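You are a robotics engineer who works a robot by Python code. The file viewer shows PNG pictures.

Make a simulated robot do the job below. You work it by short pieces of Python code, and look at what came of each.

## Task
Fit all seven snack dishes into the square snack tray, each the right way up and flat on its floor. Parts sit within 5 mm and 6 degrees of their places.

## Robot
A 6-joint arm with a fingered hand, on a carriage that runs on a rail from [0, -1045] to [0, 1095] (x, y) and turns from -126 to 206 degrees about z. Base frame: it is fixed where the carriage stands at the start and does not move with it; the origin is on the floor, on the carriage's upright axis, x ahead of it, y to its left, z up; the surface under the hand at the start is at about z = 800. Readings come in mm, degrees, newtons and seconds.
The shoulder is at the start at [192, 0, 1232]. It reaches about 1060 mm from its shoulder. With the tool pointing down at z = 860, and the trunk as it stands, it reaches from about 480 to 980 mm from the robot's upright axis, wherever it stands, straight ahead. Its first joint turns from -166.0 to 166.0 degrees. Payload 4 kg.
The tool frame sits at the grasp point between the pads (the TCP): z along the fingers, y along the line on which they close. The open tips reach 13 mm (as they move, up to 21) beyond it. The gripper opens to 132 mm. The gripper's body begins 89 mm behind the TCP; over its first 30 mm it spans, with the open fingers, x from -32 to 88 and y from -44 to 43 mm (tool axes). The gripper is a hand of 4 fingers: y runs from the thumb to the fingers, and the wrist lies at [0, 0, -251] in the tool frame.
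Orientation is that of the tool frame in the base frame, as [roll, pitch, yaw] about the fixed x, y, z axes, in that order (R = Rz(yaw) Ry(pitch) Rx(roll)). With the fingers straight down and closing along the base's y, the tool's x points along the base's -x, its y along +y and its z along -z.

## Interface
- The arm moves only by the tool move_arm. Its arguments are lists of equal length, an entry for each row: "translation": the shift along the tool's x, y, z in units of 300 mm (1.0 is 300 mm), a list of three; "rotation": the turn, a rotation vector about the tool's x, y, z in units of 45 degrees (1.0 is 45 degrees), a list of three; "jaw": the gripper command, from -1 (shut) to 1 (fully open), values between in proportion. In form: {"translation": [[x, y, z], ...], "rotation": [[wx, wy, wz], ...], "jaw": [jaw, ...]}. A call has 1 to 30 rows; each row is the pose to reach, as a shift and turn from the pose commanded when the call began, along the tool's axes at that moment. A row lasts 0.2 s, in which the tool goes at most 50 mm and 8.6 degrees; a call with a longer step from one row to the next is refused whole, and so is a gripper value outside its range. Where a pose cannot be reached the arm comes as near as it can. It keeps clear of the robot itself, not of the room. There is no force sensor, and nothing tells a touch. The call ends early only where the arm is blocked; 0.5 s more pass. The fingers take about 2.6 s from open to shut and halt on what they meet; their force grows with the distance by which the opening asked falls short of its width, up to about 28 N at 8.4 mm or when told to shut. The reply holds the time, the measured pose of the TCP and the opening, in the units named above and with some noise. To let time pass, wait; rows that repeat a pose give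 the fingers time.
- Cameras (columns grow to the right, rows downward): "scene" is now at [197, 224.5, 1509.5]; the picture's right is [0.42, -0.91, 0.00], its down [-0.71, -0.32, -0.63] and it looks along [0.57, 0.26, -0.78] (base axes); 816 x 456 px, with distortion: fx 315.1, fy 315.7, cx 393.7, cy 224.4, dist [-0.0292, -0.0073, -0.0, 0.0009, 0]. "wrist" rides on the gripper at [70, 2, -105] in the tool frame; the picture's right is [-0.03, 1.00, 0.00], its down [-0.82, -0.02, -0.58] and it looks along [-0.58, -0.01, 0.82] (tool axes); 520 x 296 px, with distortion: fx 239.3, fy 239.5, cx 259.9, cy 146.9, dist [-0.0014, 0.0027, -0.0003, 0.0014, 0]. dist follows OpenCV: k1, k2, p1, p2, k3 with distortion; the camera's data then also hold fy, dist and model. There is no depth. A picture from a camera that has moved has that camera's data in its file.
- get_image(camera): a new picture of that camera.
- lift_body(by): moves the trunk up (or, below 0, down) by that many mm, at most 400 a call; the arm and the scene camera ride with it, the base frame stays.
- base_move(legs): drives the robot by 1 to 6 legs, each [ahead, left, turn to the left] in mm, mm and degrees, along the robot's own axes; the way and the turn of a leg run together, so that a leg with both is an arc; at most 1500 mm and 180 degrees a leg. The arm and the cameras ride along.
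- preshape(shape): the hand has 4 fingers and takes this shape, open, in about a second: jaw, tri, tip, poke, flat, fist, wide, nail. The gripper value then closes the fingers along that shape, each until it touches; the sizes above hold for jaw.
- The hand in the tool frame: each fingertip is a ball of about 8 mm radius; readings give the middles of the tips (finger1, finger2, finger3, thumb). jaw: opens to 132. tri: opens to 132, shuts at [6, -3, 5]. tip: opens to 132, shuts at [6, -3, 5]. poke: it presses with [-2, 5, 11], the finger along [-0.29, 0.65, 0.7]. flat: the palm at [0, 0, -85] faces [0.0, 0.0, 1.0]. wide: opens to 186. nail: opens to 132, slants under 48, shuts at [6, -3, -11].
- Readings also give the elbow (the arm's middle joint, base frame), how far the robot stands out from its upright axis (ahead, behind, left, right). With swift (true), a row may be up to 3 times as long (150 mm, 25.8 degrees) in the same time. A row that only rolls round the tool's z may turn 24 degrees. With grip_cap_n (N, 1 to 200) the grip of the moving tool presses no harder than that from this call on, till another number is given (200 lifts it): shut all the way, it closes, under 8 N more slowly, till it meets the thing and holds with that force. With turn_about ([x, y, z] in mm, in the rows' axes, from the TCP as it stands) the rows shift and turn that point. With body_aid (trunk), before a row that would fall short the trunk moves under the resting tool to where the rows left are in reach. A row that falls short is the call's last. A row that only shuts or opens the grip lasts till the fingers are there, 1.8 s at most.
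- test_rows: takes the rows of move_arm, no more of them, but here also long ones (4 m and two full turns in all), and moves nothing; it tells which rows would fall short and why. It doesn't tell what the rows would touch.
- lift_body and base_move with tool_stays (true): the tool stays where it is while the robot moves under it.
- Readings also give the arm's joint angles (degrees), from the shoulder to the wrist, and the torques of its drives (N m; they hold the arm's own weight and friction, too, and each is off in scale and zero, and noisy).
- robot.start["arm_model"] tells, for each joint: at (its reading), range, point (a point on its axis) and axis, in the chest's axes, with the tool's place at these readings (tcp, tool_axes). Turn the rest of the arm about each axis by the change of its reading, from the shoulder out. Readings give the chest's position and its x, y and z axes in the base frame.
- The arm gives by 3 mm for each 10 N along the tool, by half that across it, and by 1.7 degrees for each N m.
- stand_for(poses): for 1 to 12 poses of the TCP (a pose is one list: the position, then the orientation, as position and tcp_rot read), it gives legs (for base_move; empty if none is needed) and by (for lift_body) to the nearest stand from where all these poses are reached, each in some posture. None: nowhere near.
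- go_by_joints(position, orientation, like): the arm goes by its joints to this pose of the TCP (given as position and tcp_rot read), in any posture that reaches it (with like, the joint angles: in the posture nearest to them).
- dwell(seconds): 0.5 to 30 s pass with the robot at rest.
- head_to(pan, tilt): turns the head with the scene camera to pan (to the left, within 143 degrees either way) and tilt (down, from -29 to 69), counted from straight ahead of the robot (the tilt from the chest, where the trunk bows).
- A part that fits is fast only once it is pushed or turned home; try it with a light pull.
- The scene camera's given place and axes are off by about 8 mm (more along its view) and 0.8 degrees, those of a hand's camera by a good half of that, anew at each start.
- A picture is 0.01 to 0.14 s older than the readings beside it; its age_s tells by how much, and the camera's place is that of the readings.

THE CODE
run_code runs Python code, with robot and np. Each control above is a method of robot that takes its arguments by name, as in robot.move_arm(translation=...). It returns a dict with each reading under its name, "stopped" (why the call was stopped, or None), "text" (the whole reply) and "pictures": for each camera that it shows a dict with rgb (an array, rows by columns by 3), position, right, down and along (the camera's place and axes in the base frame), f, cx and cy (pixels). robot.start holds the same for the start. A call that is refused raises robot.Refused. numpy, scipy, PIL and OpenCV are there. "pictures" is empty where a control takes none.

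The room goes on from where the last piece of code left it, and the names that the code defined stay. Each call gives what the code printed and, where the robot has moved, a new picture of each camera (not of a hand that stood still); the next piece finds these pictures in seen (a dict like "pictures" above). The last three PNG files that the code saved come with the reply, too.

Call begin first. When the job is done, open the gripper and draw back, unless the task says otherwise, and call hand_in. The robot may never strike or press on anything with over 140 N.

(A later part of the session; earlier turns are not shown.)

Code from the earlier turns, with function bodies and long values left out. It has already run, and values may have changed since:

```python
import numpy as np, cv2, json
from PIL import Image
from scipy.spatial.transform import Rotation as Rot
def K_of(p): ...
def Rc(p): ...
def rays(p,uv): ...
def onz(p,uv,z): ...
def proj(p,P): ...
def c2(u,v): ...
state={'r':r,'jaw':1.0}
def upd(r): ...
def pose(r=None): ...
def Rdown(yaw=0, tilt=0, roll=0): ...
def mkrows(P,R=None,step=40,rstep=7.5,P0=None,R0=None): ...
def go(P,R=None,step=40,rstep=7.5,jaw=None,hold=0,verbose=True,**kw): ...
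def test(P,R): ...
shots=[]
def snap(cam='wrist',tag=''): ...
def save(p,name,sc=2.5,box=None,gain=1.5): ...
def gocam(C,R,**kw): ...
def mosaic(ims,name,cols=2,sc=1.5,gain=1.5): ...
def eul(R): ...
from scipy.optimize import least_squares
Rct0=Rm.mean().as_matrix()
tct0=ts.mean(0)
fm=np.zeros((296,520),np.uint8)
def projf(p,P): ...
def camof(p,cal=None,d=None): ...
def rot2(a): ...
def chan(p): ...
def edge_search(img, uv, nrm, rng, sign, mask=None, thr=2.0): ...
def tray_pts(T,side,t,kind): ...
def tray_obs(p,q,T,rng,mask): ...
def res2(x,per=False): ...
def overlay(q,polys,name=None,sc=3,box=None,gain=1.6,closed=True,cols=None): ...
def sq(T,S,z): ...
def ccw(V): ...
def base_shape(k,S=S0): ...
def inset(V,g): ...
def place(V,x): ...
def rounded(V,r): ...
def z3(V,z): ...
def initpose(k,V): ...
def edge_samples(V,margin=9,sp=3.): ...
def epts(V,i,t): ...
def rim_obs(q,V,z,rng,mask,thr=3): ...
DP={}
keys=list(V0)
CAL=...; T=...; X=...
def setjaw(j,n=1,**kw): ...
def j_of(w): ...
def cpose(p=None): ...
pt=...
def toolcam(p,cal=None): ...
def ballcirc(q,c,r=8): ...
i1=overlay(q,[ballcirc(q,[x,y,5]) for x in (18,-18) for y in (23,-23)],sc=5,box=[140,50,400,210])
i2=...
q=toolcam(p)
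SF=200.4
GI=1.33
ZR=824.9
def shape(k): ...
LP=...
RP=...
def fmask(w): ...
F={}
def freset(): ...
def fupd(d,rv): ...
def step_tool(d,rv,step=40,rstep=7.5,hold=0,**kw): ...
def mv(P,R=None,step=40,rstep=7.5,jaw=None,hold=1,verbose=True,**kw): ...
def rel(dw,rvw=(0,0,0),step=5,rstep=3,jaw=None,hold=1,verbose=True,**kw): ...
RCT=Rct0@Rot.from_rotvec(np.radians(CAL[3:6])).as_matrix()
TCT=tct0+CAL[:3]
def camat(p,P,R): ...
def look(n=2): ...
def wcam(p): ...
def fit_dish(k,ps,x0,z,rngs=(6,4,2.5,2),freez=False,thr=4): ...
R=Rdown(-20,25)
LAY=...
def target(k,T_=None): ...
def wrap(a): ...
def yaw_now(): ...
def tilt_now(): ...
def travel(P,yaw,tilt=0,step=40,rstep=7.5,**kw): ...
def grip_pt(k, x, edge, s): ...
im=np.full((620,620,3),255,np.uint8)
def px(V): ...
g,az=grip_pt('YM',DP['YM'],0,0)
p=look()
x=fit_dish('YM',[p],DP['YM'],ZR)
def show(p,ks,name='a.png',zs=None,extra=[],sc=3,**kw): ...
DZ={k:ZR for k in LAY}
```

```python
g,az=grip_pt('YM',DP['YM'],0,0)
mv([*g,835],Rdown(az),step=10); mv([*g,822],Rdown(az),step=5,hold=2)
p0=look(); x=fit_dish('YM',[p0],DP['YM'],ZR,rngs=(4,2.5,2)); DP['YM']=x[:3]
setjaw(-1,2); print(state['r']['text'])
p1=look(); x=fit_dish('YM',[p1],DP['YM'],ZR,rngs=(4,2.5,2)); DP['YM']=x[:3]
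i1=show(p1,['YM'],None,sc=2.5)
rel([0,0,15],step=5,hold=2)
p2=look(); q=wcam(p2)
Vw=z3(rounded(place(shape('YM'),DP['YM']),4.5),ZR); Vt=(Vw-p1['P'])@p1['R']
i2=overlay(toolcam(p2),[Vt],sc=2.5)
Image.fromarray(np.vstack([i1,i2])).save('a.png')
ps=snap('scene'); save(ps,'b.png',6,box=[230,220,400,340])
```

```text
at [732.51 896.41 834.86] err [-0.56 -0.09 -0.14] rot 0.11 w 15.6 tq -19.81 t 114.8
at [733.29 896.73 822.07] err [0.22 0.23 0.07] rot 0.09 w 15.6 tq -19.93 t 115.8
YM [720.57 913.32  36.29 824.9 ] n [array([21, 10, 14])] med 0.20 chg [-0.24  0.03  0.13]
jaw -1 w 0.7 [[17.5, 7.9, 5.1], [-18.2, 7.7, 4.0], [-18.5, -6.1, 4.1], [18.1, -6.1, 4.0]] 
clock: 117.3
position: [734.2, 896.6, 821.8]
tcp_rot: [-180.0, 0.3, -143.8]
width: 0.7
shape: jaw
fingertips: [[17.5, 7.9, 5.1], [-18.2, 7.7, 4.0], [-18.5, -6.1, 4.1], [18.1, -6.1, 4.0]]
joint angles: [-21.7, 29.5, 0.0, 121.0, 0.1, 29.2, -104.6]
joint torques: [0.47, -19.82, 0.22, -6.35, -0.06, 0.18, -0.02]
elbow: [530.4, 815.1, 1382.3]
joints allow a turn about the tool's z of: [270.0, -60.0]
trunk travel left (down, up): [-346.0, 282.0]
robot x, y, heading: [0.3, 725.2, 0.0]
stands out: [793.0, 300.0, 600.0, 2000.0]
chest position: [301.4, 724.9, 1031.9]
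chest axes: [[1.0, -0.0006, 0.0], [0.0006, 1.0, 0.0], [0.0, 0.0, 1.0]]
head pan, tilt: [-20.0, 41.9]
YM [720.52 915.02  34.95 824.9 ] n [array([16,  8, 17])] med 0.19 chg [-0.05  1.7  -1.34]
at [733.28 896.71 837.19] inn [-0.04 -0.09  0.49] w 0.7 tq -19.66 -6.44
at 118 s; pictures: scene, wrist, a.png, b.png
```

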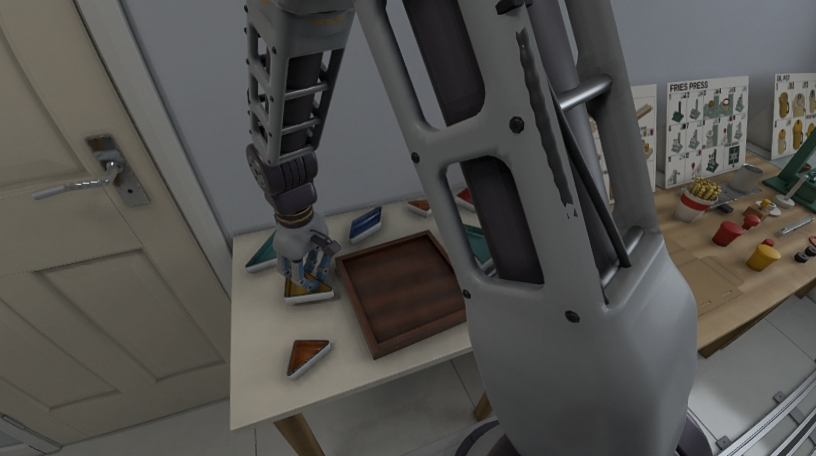

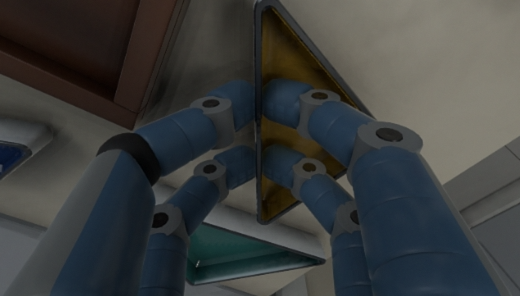

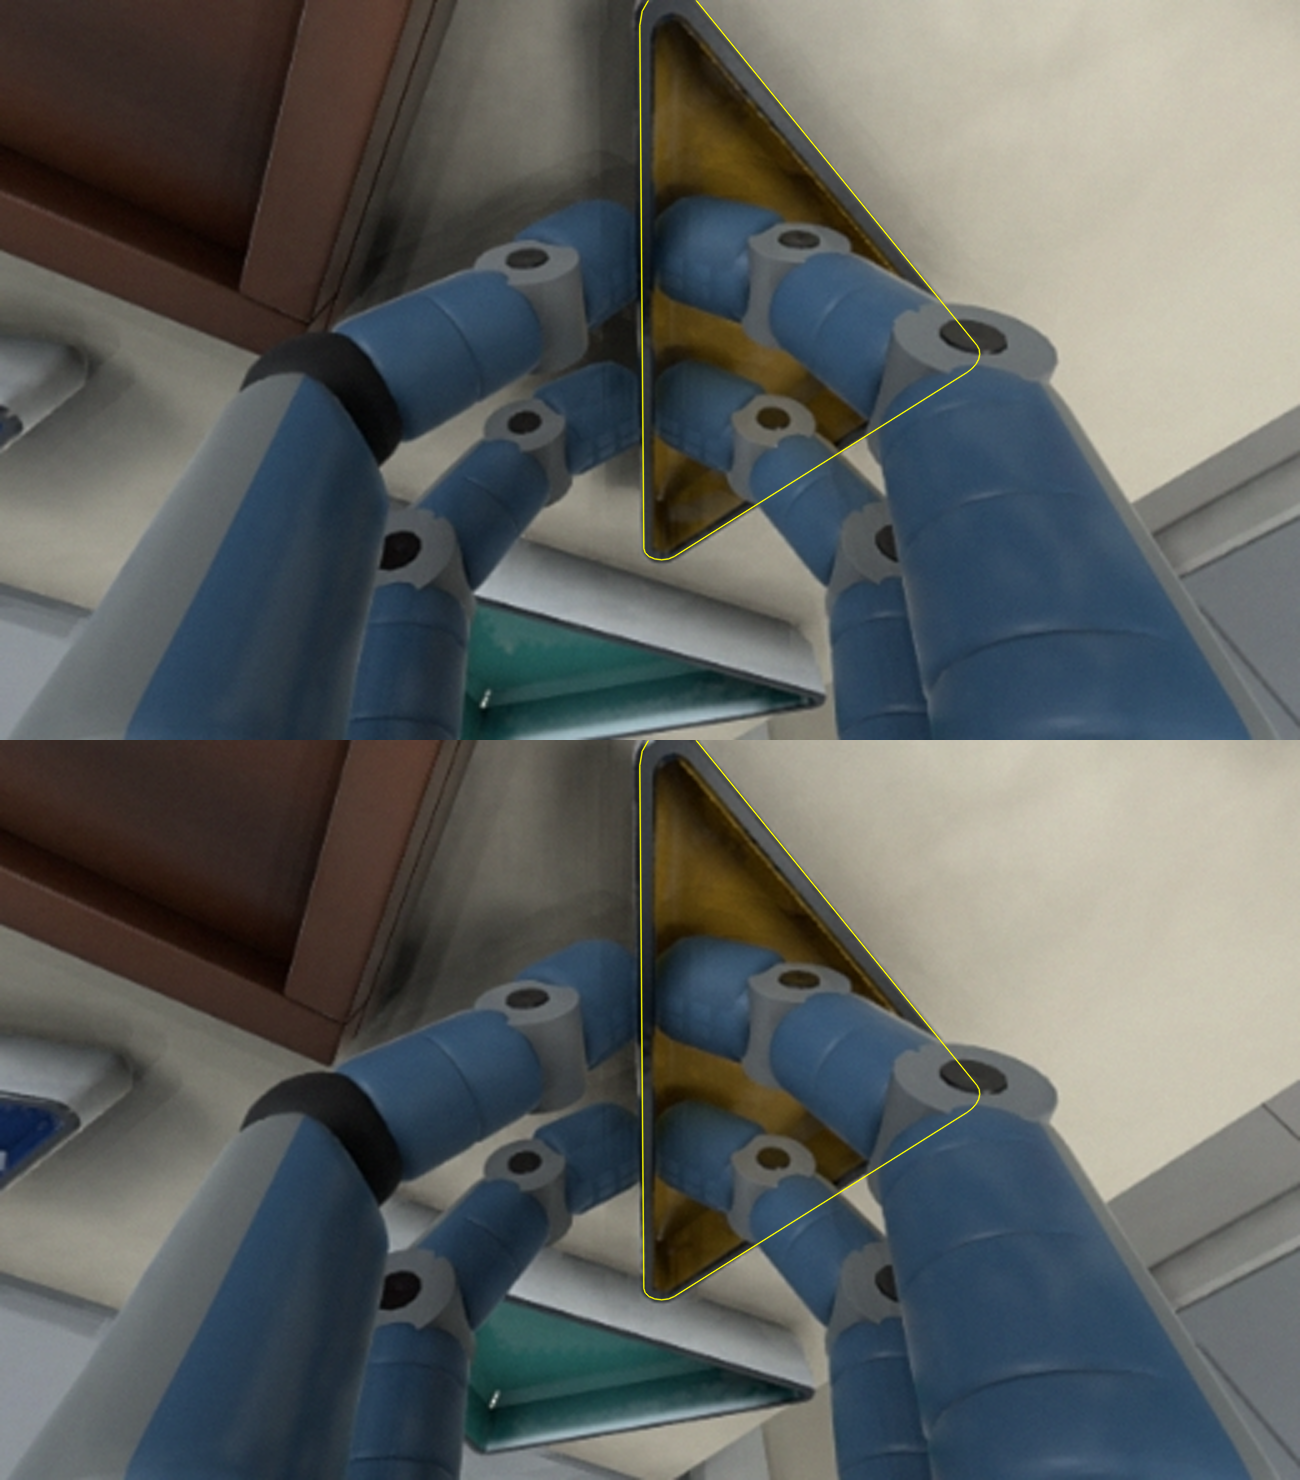

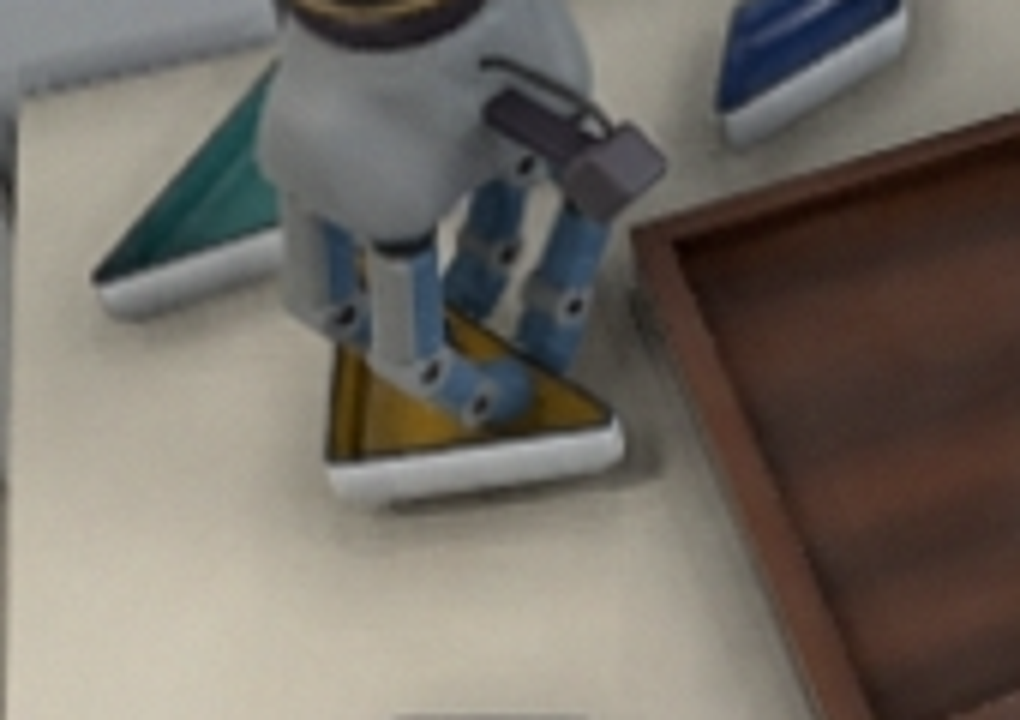

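```python
def offcam(p,d):
    u,_,vt=np.linalg.svd(Rc(p)); Rk=Rot.from_rotvec(np.radians(d[3:6])).as_matrix()@u@vt
    q=dict(p); q['position']=np.array(p['position'],float)+d[:3]; q['right'],q['down'],q['along']=Rk.T; return q
def rim_obs3(q,B,M,rng,mask,thr=3,maxd=900,dz=0):
    # B: 2D shape, M=(t,R) dish pose (origin at the rim plane)
    t_,R_=M; i,t=edge_samples(B); P=z3(epts(B,i,t),dz)@R_.T+t_
    E=np.roll(B,-1,0)-B; E/=np.linalg.norm(E,axis=1)[:,None]; e=z3(E[i],0)@R_.T; n=z3(np.c_[E[i][:,1],-E[i][:,0]],0)@R_.T
    dep=(P-q['position'])@q['along']; good=dep>30
    if good.sum()<6: return None
    i,t,P,e,n=i[good],t[good],P[good],e[good],n[good]
    uv=projf(q,P); tg=projf(q,P+e)-uv; tg/=np.linalg.norm(tg,axis=1)[:,None]
    nr=np.c_[-tg[:,1],tg[:,0]]; nr*=np.sign(((projf(q,P+n)-uv)*nr).sum(1))[:,None]
    o,ok=edge_search(chan(q),uv,nr,rng,1,mask,thr=thr)
    ok&=np.linalg.norm(P-q['position'],axis=1)<maxd
    if ok.sum()<4: return None
    return z3(epts(B,i[ok],t[ok]),dz),o[ok],nr[ok],i[ok]
def M_of(x,z): return np.r_[x[:2],z],Rot.from_euler('z',x[2],degrees=True).as_matrix()
psc=shots[37] if shots[37]['cam']=='scene' else None
print([(i,p['cam']) for i,p in enumerate(shots)][26:])
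psc=[p for p in shots if p['cam']=='scene'][7]; chan(psc)
SD=np.zeros(6); ks=['GA','GB','BP','OA','RS','OB']; DP0={k:DP[k].copy() for k in DP}; DP0['YM']=X[keys.index('YM')]; ks.append('YM')
for rng in (6,5,3,2,1.5):
    q=offcam(psc,SD); ot=tray_obs(psc,q,T,rng,None); od=[(k,rim_obs3(q,shape(k),M_of(DP0[k],ZR),min(rng,2.5),None,thr=6)) for k in ks] if rng<4 else []
    def rs(d):
        q=offcam(psc,d); rr=[d/np.array([8,8,8,.8,.8,.8])]
        for side,kind,t,o,nr in ot:
            P,_,_=tray_pts(T,side,t,kind); rr.append(((projf(q,P)-o)*nr).sum(1)*(0.3 if kind=='b' else 1)/.4)
        for k,ob in od:
            if ob is None: continue
            t_,R_=M_of(DP0[k],ZR); rr.append(((projf(q,ob[0]@R_.T+t_)-ob[1])*ob[2]).sum(1)/.7)
        return np.concatenate(rr)
    f=least_squares(rs,SD,loss='soft_l1'); SD=f.x; print(SD,np.median(np.abs(f.fun)))
q=offcam(psc,SD)
overlay(q,[z3(rounded(place(shape(k),DP0[k]),4.5),ZR) for k in ks]+[sq(T,T[3],T[5]),sq(T,T[4],T[5]),sq(T,T[3],802)],'a.png',sc=5,box=[230,170,540,390]);
def fit_hand(k,pws,H0,extra=[],rngs=(3,2,1.5),sig=(1.5,1.5,1.5,5,2,3)):
    B=shape(k); d=np.zeros(6)
    def H(d): return H0[0]+d[:3],Rot.from_rotvec(np.radians(d[3:])).as_matrix()@H0[1]
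    cs=[(toolcam(p),p['mask'],1) for p in pws]+extra
    for rng in rngs:
        ob=[(q,w,rim_obs3(q,B,H(d),rng if w==1 else 1.5,m,thr=4)) for q,m,w in cs]; ob=[o for o in ob if o[2] is not None]
        def rs(d):
            t_,R_=H(d); return np.concatenate([d/np.array(sig)]+[((projf(q,o[0]@R_.T+t_)-o[1])*o[2]).sum(1)/.6*w for q,w,o in ob])
        f=least_squares(rs,d,loss='soft_l1'); d=f.x
    print('in hand change',d,'sd',np.sqrt(np.diag(np.linalg.inv(f.jac.T@f.jac))),'n',[np.bincount(o[2][3]) for o in ob],'med %.2f'%(np.median(np.abs(f.fun))*.6))
    return H(d)
def to_tool(M,P,R): return R.T@(M[0]-P),R.T@M[1]
def to_world(H,P,R): return P+R@H[0],R@H[1]
H0=to_tool(M_of(DP['YM'],ZR),p1['P'],p1['R'])
H1=fit_hand('YM',[p1],H0); H2=fit_hand('YM',[p2],H0)
def rim3(k,M,dz=0): return z3(rounded(shape(k),4.5),dz)@M[1].T+M[0]
M=to_world(H2,p2['P'],p2['R']); print(M[0],M[1][:,2])
overlay(offcam(ps,SD),[rim3('YM',M),rim3('YM',M,-22)],'b.png',sc=12,box=[260,250,360,320]);
```

```text
[(26, 'wrist'), (27, 'scene'), (28, 'wrist'), (29, 'scene'), (30, 'wrist'), (31, 'scene'), (32, 'wrist'), (33, 'scene'), (34, 'wrist'), (35, 'scene'), (36, 'wrist'), (37, 'scene'), (38, 'scene'), (39, 'wrist'), (40, 'scene'), (41, 'wrist'), (42, 'wrist'), (43, 'wrist'), (44, 'wrist'), (45, 'wrist'), (46, 'wrist'), (47, 'wrist'), (48, 'wrist'), (49, 'scene')]
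[-9.06  1.04 -7.23 -0.94 -0.39  0.27] 0.26341648548785246
[-6.07  2.28 -1.39 -0.99  0.12  0.09] 0.1346247329126758
[-5.8   1.6  -0.06 -0.92  0.22  0.13] 0.11588841207629375
[-5.72  1.6  -0.01 -0.92  0.23  0.14] 0.11530813601793646
[-5.73  1.61 -0.02 -0.92  0.23  0.14] 0.11326703463498794
in hand change [ 0.1  -0.1  -0.31  0.23 -0.61  0.07] sd [0.19 0.11 1.09 2.25 1.42 0.15] n [array([14,  8, 17])] med 0.08
in hand change [ 0.78 -0.48 -0.98  0.82 -0.15 -0.19] sd [0.13 0.07 1.15 2.26 1.5  0.09] n [array([25,  8, 17])] med 0.20
[720.16 914.15 840.99] [-0.01  0.01  1.  ]
at 118 s; pictures: a.png, b.png
```

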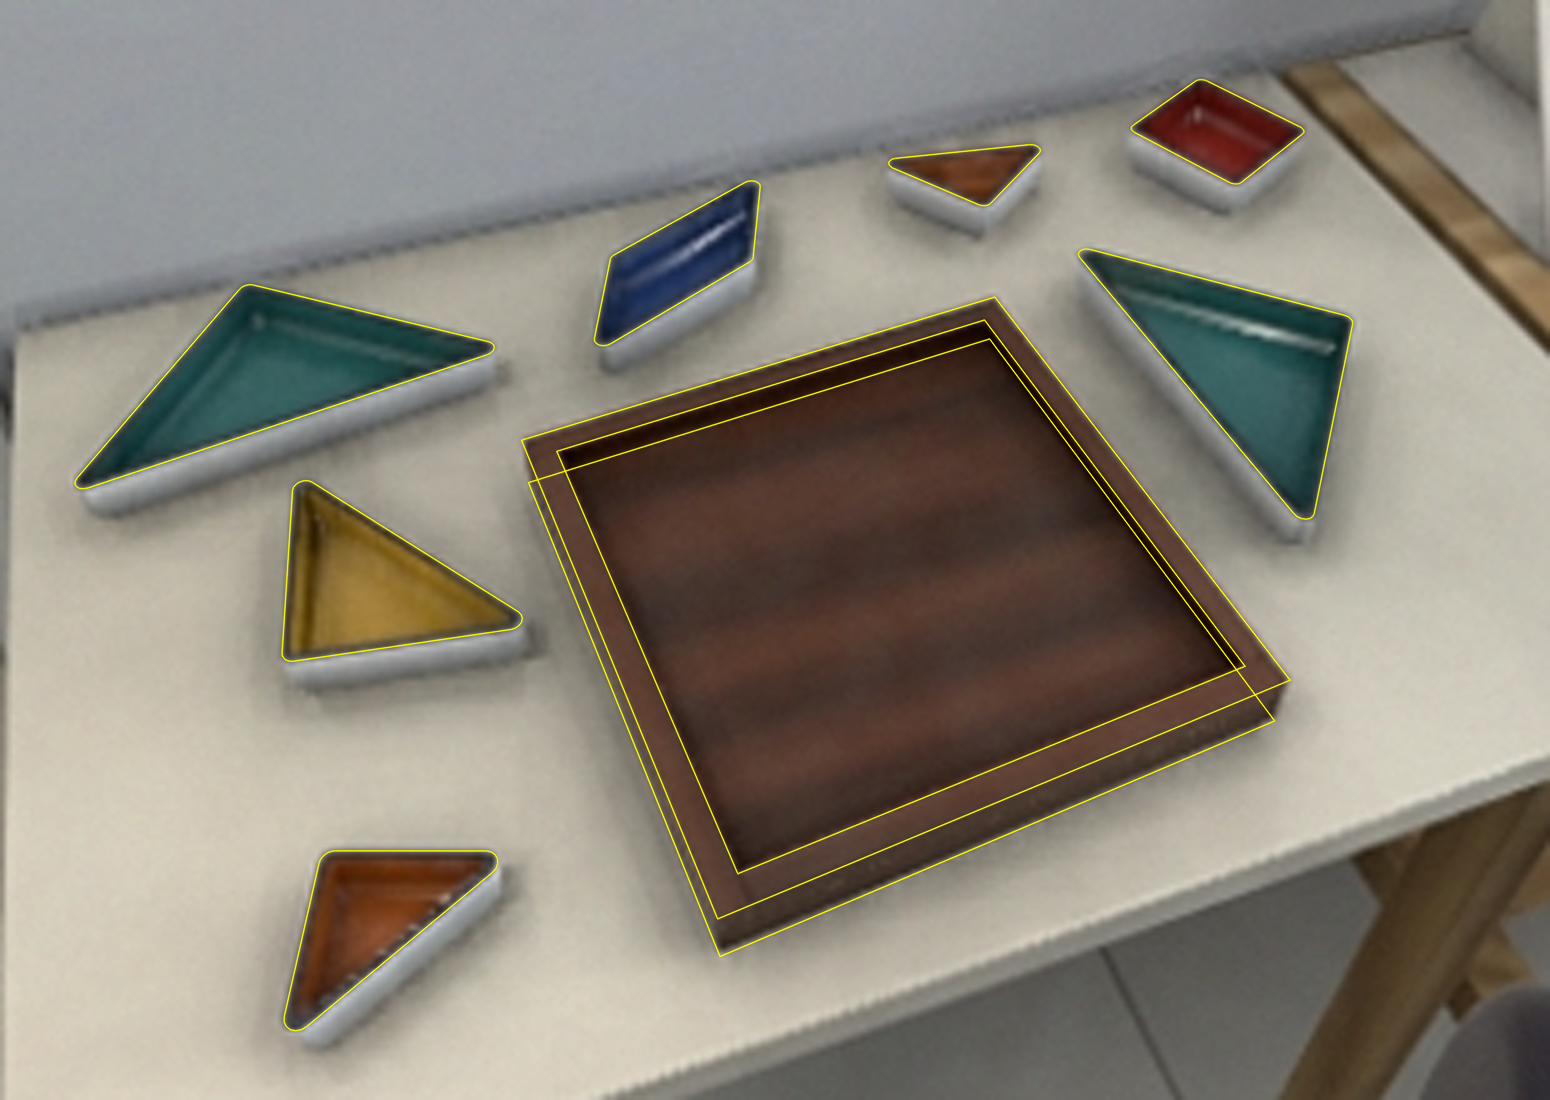

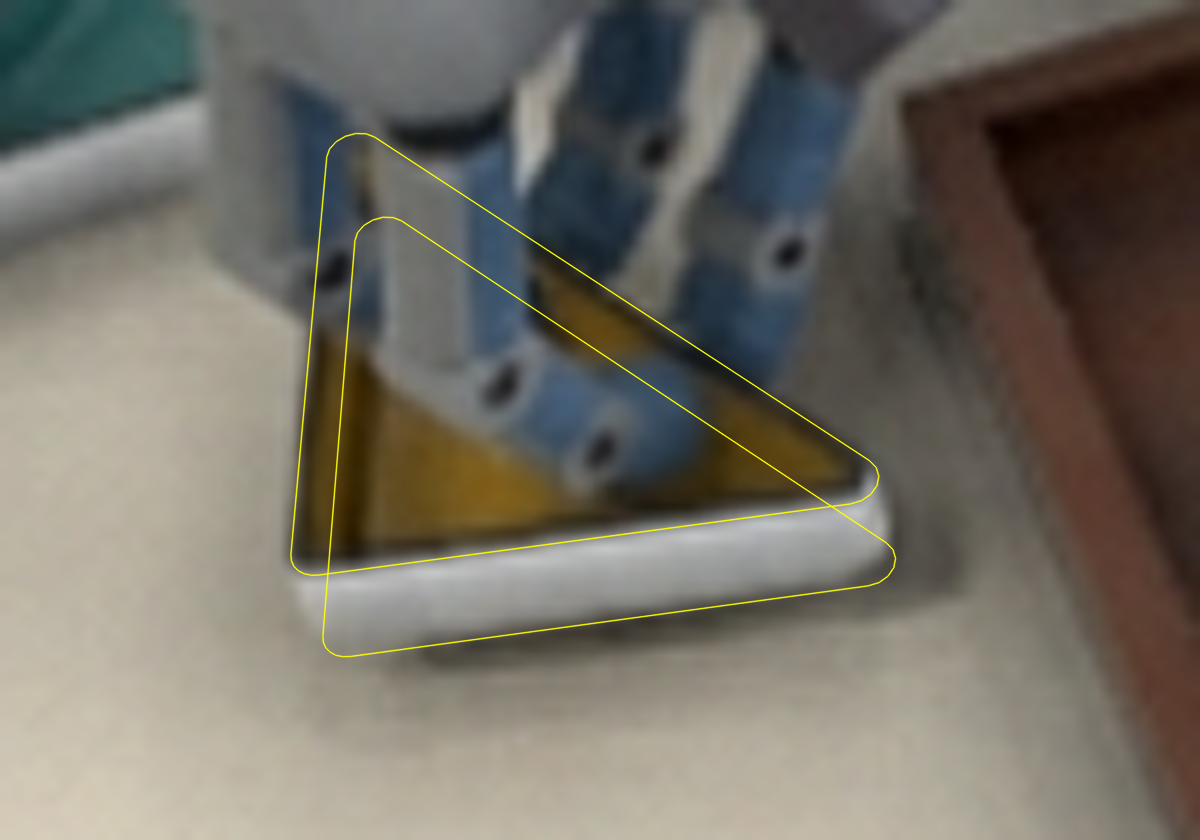

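```python
overlay(toolcam(p2),[],'b.png',sc=10,box=[230,0,330,90],gain=2.5)
HH={'YM':H1}
def tool_for(k,x,z):
    M=M_of(x,z); H=HH[k]; R=M[1]@H[1].T; return M[0]-R@H[0],R
def yaw_of(R,near):
    y=np.degrees(np.arctan2(R[1,1],R[0,1]))-90; return near+wrap(y-near)
HH['YM']=H0
ZF=ZR+15  # guess of rim height in the tray
Pt,Rt=tool_for('YM',target('YM'),ZF); print(Pt,yaw_of(Rt,49))
rel([0,0,45],step=15)
travel([Pt[0]+4,Pt[1]-4,880],yaw_of(Rt,49),step=25)
mv(Pt+[4,-4,22],Rt,step=10,hold=2)
p=look(); H=fit_hand('YM',[p],HH['YM'])
show(p,[],extra=[rim3('YM',to_world(HH['YM'],p['P'],p['R']))]);
```

```text
[612.29 769.17 837.07] 50.36389222146465
at [733.44 896.68 882.51] inn [ 0.57 -0.14  1.2 ] w 0.6 tq -18.0 -7.25
at [615.91 764.97 880.02] err [-0.38 -0.21  0.02] rot 0.27 w 0.6 tq -10.78 t 121.8
joints [-7.3, 9.2, 0.0, 142.9, -0.1, 28.3, -133.1]
at [616.39 765.25 859.29] err [0.1  0.08 0.22] rot 0.10 w 0.6 tq -11.66 t 122.9
in hand change [ 0.16 -0.49 -0.39  1.25 -0.67  0.17] sd [0.26 0.14 1.12 2.38 1.47 0.16] n [array([6, 8, 3])] med 0.16
at 123 s; pictures: scene, wrist, b.png, a.png
```

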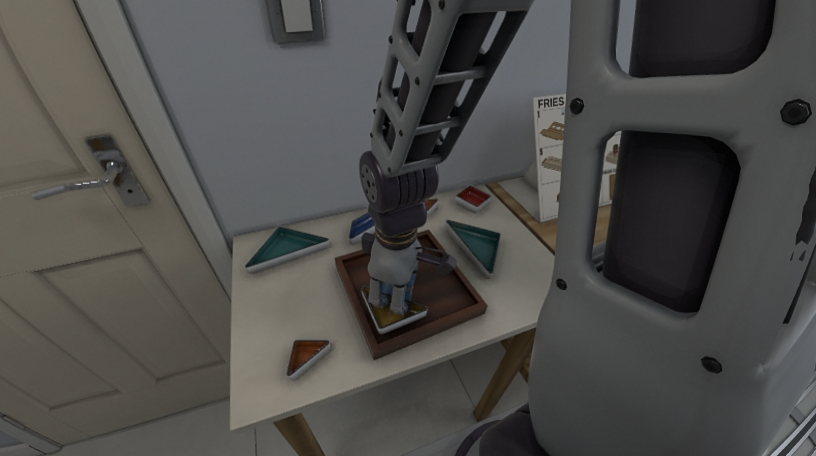

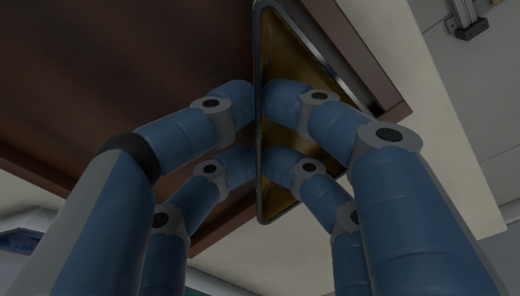

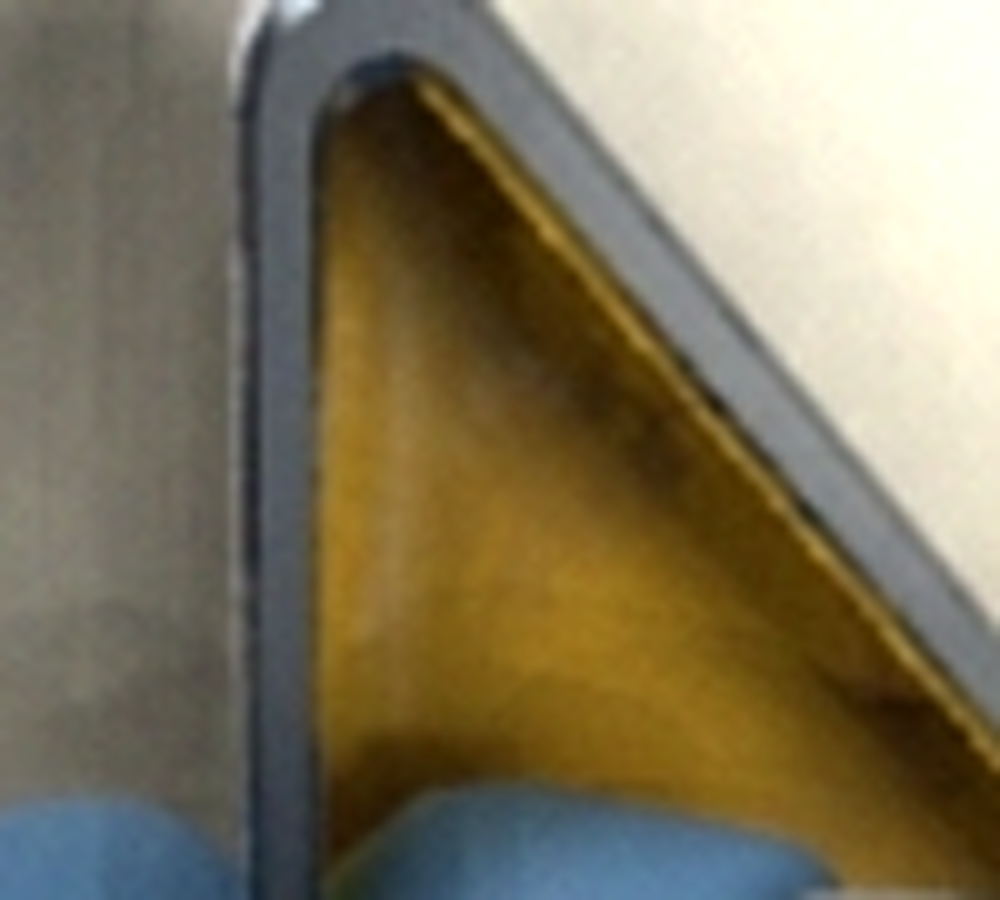

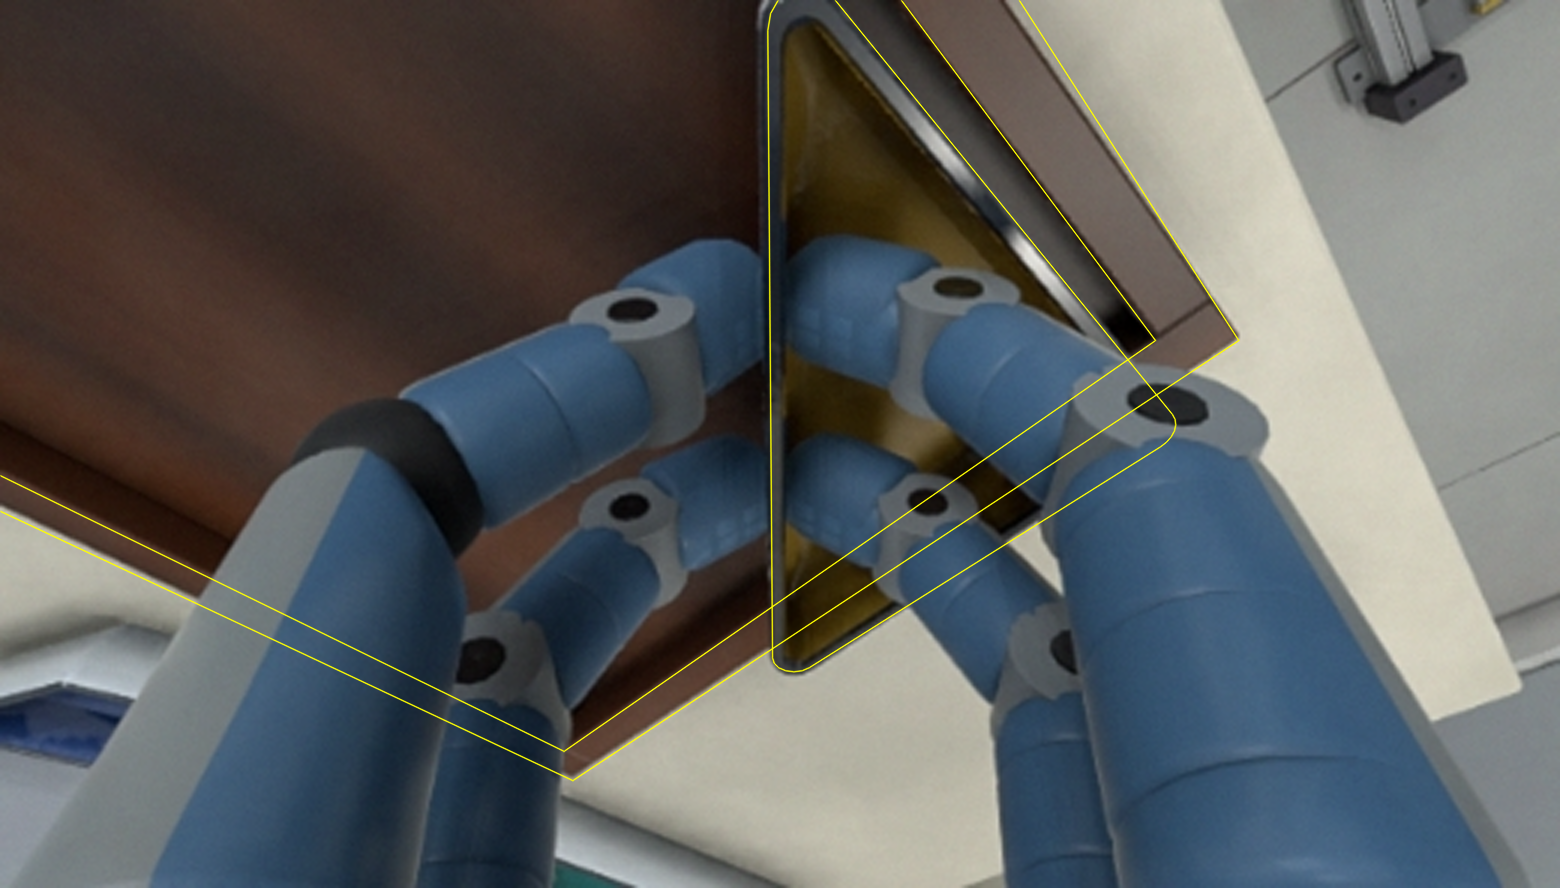

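```python
placed=[]
def hull_mask(q,k,M,m,dil=5):
    P=np.vstack([rim3(k,M),rim3(k,M,-23)]); P=P[(P-q['position'])@q['along']>10]
    if len(P)<3: return m
    h=cv2.convexHull(np.clip(projf(q,P),-2000,2000).round().astype(np.int32)); mm=np.zeros_like(m); cv2.fillPoly(mm,[h],1)
    return m|cv2.dilate(mm,np.ones((dil,dil),np.uint8))
def relocate(p,held=None,apply=True,use_dishes=True,rngs=(4,2.5,2),sig=(.8,.8,.6,.12,.12,.15)):
    d=np.zeros(6)
    def PR(d): return p['P']+d[:3],Rot.from_rotvec(np.radians(d[3:])).as_matrix()@p['R']
    m0=p['mask'].copy()
    if held: m0=hull_mask(toolcam(p),held,HH[held],m0,7)
    for rng in rngs:
        q=camat(p,*PR(d)); m=m0.copy()
        for k in placed: m=hull_mask(q,k,M_of(DP[k],DZ[k]),m)
        ot=[]; t=np.linspace(-.93,.93,60)
        for side in range(4):
            P,n,e=tray_pts(T,side,t,'o'); dist=(q['position'][:2]-P[0,:2])@n
            for kind in (['o'] if dist<-3 else [])+(['i'] if dist<-25 else []):
                P,n,e=tray_pts(T,side,t,kind); gd=(P-q['position'])@q['along']>30
                if gd.sum()<4: continue
                P=P[gd]; uv=projf(q,P); tg=projf(q,P+np.r_[e,0])-uv; tg/=np.linalg.norm(tg,axis=1)[:,None]
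                nr=np.c_[-tg[:,1],tg[:,0]]; nr*=np.sign(((projf(q,P+np.r_[n,0])-uv)*nr).sum(1))[:,None]
                o,ok=edge_search(chan(p),uv,nr,rng,1,m,thr=5 if kind=='o' else 3)
                if ok.sum()>2: ot.append((P[ok],o[ok],nr[ok],1 if kind=='o' else .6,f'{side}{kind}'))
        if use_dishes:
            for k in placed:
                M=M_of(DP[k],DZ[k]); ob=rim_obs3(q,shape(k),M,min(rng,2.5),m0,thr=7)
                if ob: ot.append((ob[0]@M[1].T+M[0],ob[1],ob[2],.5,k))
        def rs(d):
            q=camat(p,*PR(d)); return np.concatenate([d/np.array(sig)]+[((projf(q,P)-o)*nr).sum(1)/.8*w for P,o,nr,w,_ in ot])
        f=least_squares(rs,d,loss='soft_l1',f_scale=.7); d=f.x
    print('reloc',d,'sd',np.sqrt(np.diag(np.linalg.inv(f.jac.T@f.jac)))[:3],[(o[4],len(o[0])) for o in ot],'med %.2f'%(np.median(np.abs(f.fun))*.8))
    if apply:
        p['P'],p['R']=PR(d); F['P'],F['R']=p['P'].copy(),p['R'].copy(); F['v']=.03; F['vr']=.002
    return d
relocate(p,'YM')
mv(Pt+[4,-4,3],Rt,step=5,hold=1)
p=look(); relocate(p,'YM')
mv(Pt+[0,0,2],Rt,step=2,hold=1)
p=look(); relocate(p,'YM')
show(p,[],extra=[rim3('YM',to_world(HH['YM'],p['P'],p['R']))]);
```

```text
reloc [ 0.63  0.65  0.24  0.02 -0.04  0.05] sd [0.17 0.37 0.35] [('0o', 10), ('0i', 12), ('1o', 23), ('1i', 25), ('2o', 20)] med 0.08
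at [616.17 765.08 840.09] err [-0.12 -0.09  0.01] rot 0.05 w 0.6 tq -12.58 t 124.1
reloc [-0.25 -0.05 -0.08  0.02 -0.02  0.06] sd [0.12 0.32 0.29] [('0o', 6), ('0i', 8), ('1o', 35), ('1i', 23), ('2o', 22)] med 0.08
at [612.34 769.07 839.07] err [ 0.05 -0.11 -0.01] rot 0.06 w 0.8 tq -11.51 t 125.0
reloc [ 0.27 -0.74  0.11 -0.02 -0.02 -0.01] sd [0.12 0.35 0.32] [('0o', 6), ('0i', 8), ('1o', 26), ('1i', 23), ('2o', 20)] med 0.06
at 125 s; pictures: scene, wrist, a.png
```

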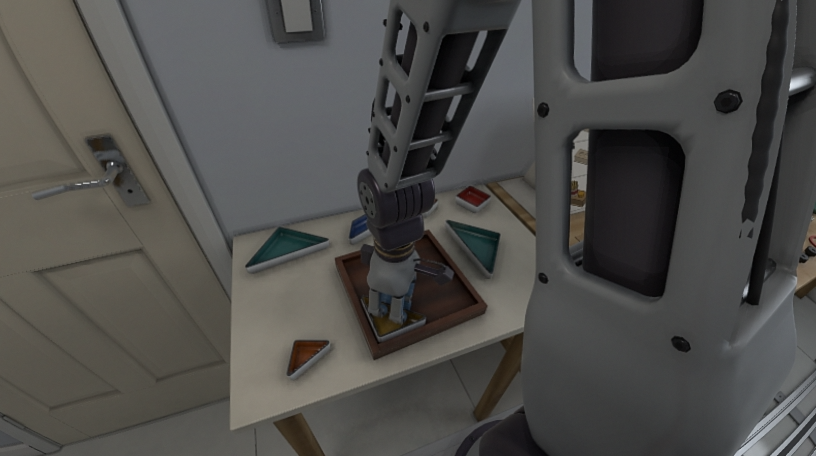

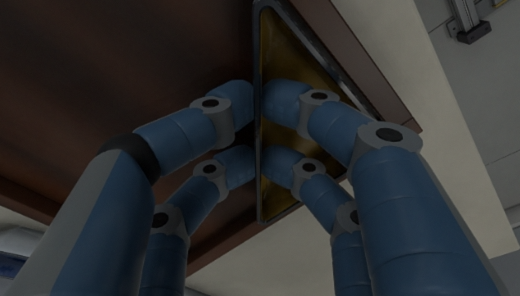

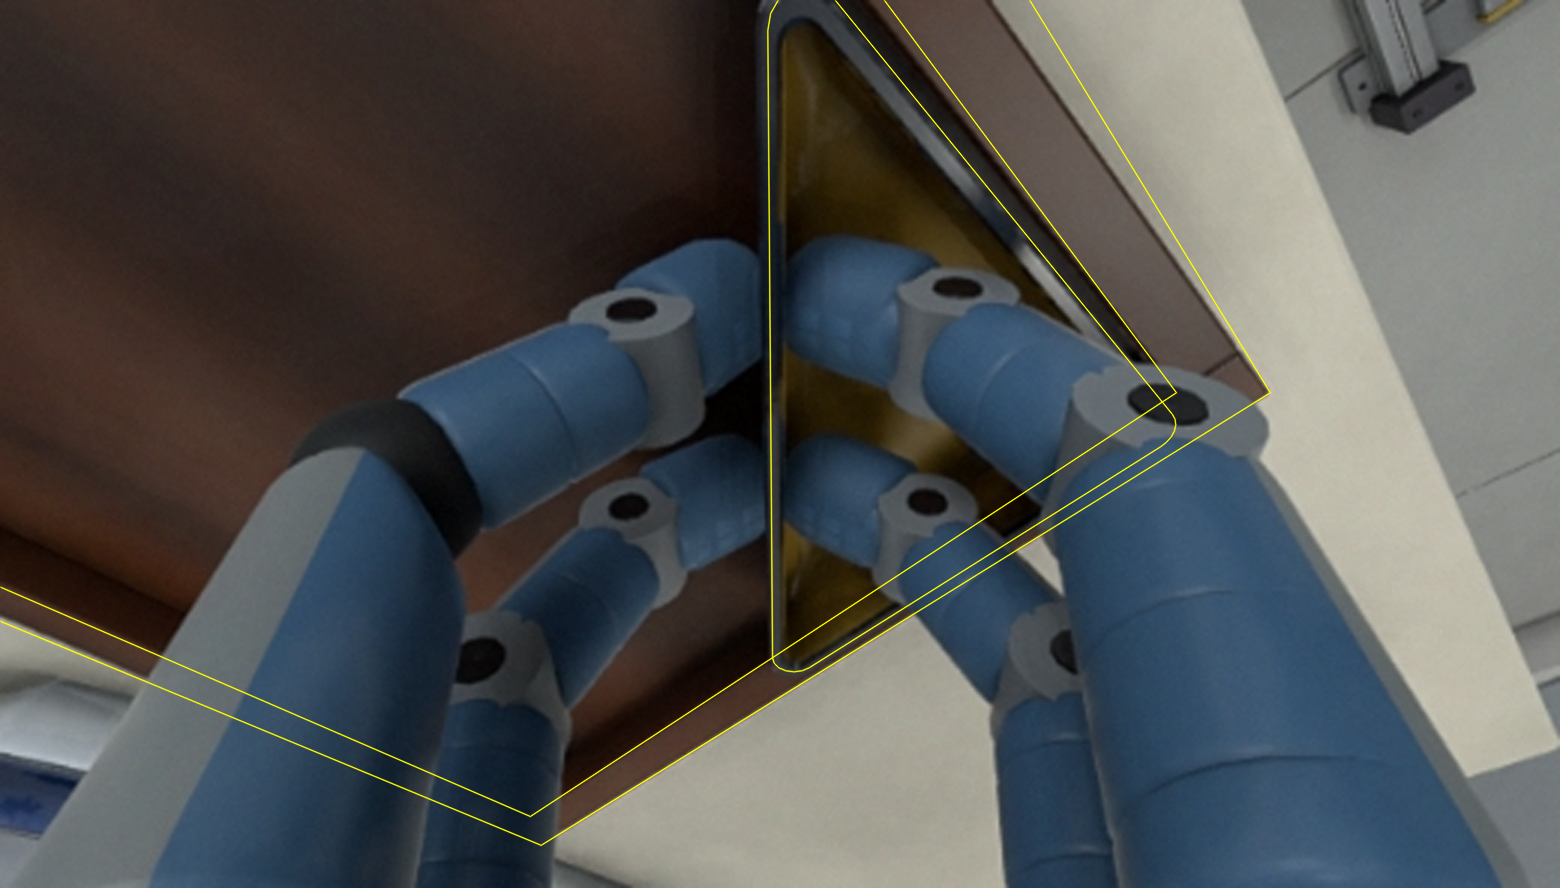

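```python
def sq(T,S,z):
    C=T[:2]+np.array([[1,1],[-1,1],[-1,-1],[1,-1]])*S/2@rot2(T[2]).T
    return z3(np.vstack([np.linspace(C[i],C[(i+1)%4],20) for i in range(4)]),z)
def overlay(q,polys,name=None,sc=3,box=None,gain=1.6,closed=True,cols=None):
    im=np.clip(q['rgb'].astype(float)*gain,0,255).astype(np.uint8); x0,y0=0,0
    if box: im=im[box[1]:box[3],box[0]:box[2]]; x0,y0=box[:2]
    im=cv2.resize(im,None,fx=sc,fy=sc,interpolation=cv2.INTER_CUBIC)
    for i,P in enumerate(polys):
        P=np.array(P,float); Q=np.vstack([np.linspace(P[j],P[(j+1)%len(P)],int(2+np.linalg.norm(P[j]-P[(j+1)%len(P)])/8)) for j in range(len(P))])
        c=(Q-q['position'])@Rc(q); ok=(c[:,2]>10)&(np.hypot(c[:,0],c[:,1])<1.7*c[:,2])
        uv=(((projf(q,Q)-[x0,y0]+.5)*sc-.5)*16)
        for j in range(len(Q)-1):
            if ok[j] and ok[j+1]: cv2.line(im,tuple(int(a) for a in uv[j]),tuple(int(a) for a in uv[j+1]),cols[i] if cols else (255,255,0),1,cv2.LINE_AA,4)
    if name: Image.fromarray(im).save(name)
    return im
def show(p,ks,name='a.png',extra=[],sc=3,**kw):
    polys=[z3(rounded(place(shape(k),DP[k]),4.5),DZ[k]) for k in ks]+[sq(T,T[3],T[5]),sq(T,T[4],T[5])]+list(extra)
    return overlay(wcam(p),polys,name,sc=sc,**kw)
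dxy=Pt[:2]-F['P'][:2]
rel([*dxy,0])
for i in range(4):
    rel([0,0,-1]); p=look(); relocate(p,'YM'); print('   z',F['P'],state['r']['fingertips'])
    if state['r']['joint torques'][1]>-10.5: break
```

```text
at [612.29 769.17 839.2 ] inn [ 0.03 -0.02  0.17] w 0.8 tq -12.14 -4.34
at [612.3  769.18 838.31] inn [0.08 0.05 1.01] w 0.8 tq -11.0 -4.13
reloc [-0.31  0.56  0.64  0.02 -0.02  0.04] sd [0.12 0.35 0.36] [('0o', 6), ('0i', 7), ('1o', 25), ('1i', 22), ('2o', 20)] med 0.07
   z [611.99 769.74 838.95] [[17.9, 7.6, 4.0], [-17.9, 7.3, 3.7], [-18.5, -6.1, 4.1], [18.1, -6.1, 4.0]]
at [612.03 769.69 838.07] inn [ 0.4  -0.52  1.11] w 0.5 tq -10.07 -3.95
reloc [-0.04  0.16  0.66  0.   -0.03  0.02] sd [0.12 0.33 0.36] [('0o', 7), ('0i', 7), ('1o', 25), ('1i', 22), ('2o', 20)] med 0.07
   z [612.   769.85 838.73] [[17.9, 7.6, 4.0], [-17.9, 7.3, 3.7], [-18.5, -6.1, 4.1], [18.1, -6.1, 4.0]]
at 127 s; pictures: scene, wrist
```

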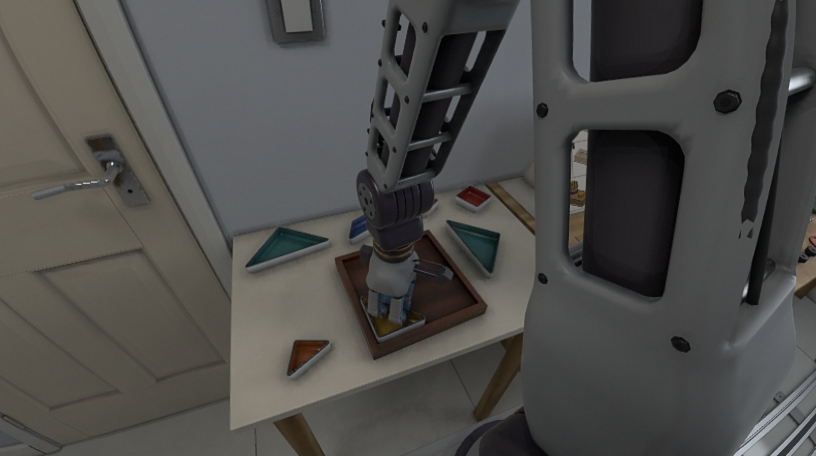

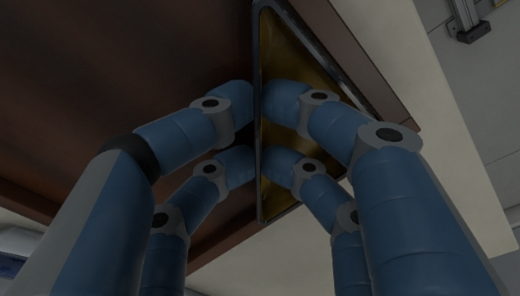

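```python
rel([0,0,1.2],verbose=False)
setjaw(j_of(14),2)
rel([0,0,25],step=6); rel([0,0,30],step=15,hold=2)
p=look(); DP['YM']=target('YM'); DZ['YM']=842; placed=['YM']
relocate(p,use_dishes=False)
x=fit_dish('YM',[p],DP['YM'],842,rngs=(4,2.5,2),freez=True)
show(p,['YM']);
```

```text
jaw -0.7878787878787878 w 14.6 [[17.5, 15.3, 4.1], [-18.1, 15.1, 4.9], [-17.7, -15.1, 5.5], [17.6, -14.8, 5.1]] 
at [612.03 769.65 864.79] inn [-0.06 -0.95 -0.36] w 14.4 tq -10.26 -4.7
at [613.6  770.23 892.98] inn [ 2.08  0.77 -2.4 ] w 14.4 tq -9.73 -6.18
reloc [ 0.21 -0.02  0.14 -0.   -0.04  0.06] sd [0.21 0.33 0.33] [('0o', 14), ('0i', 16), ('1o', 33), ('1i', 22), ('2o', 19)] med 0.05
YM [596.71 788.98  49.72 832.71] n [array([16,  1, 21])] med 0.19 chg [1.29 5.21 0.58]
at 131 s; pictures: scene, wrist, a.png
```

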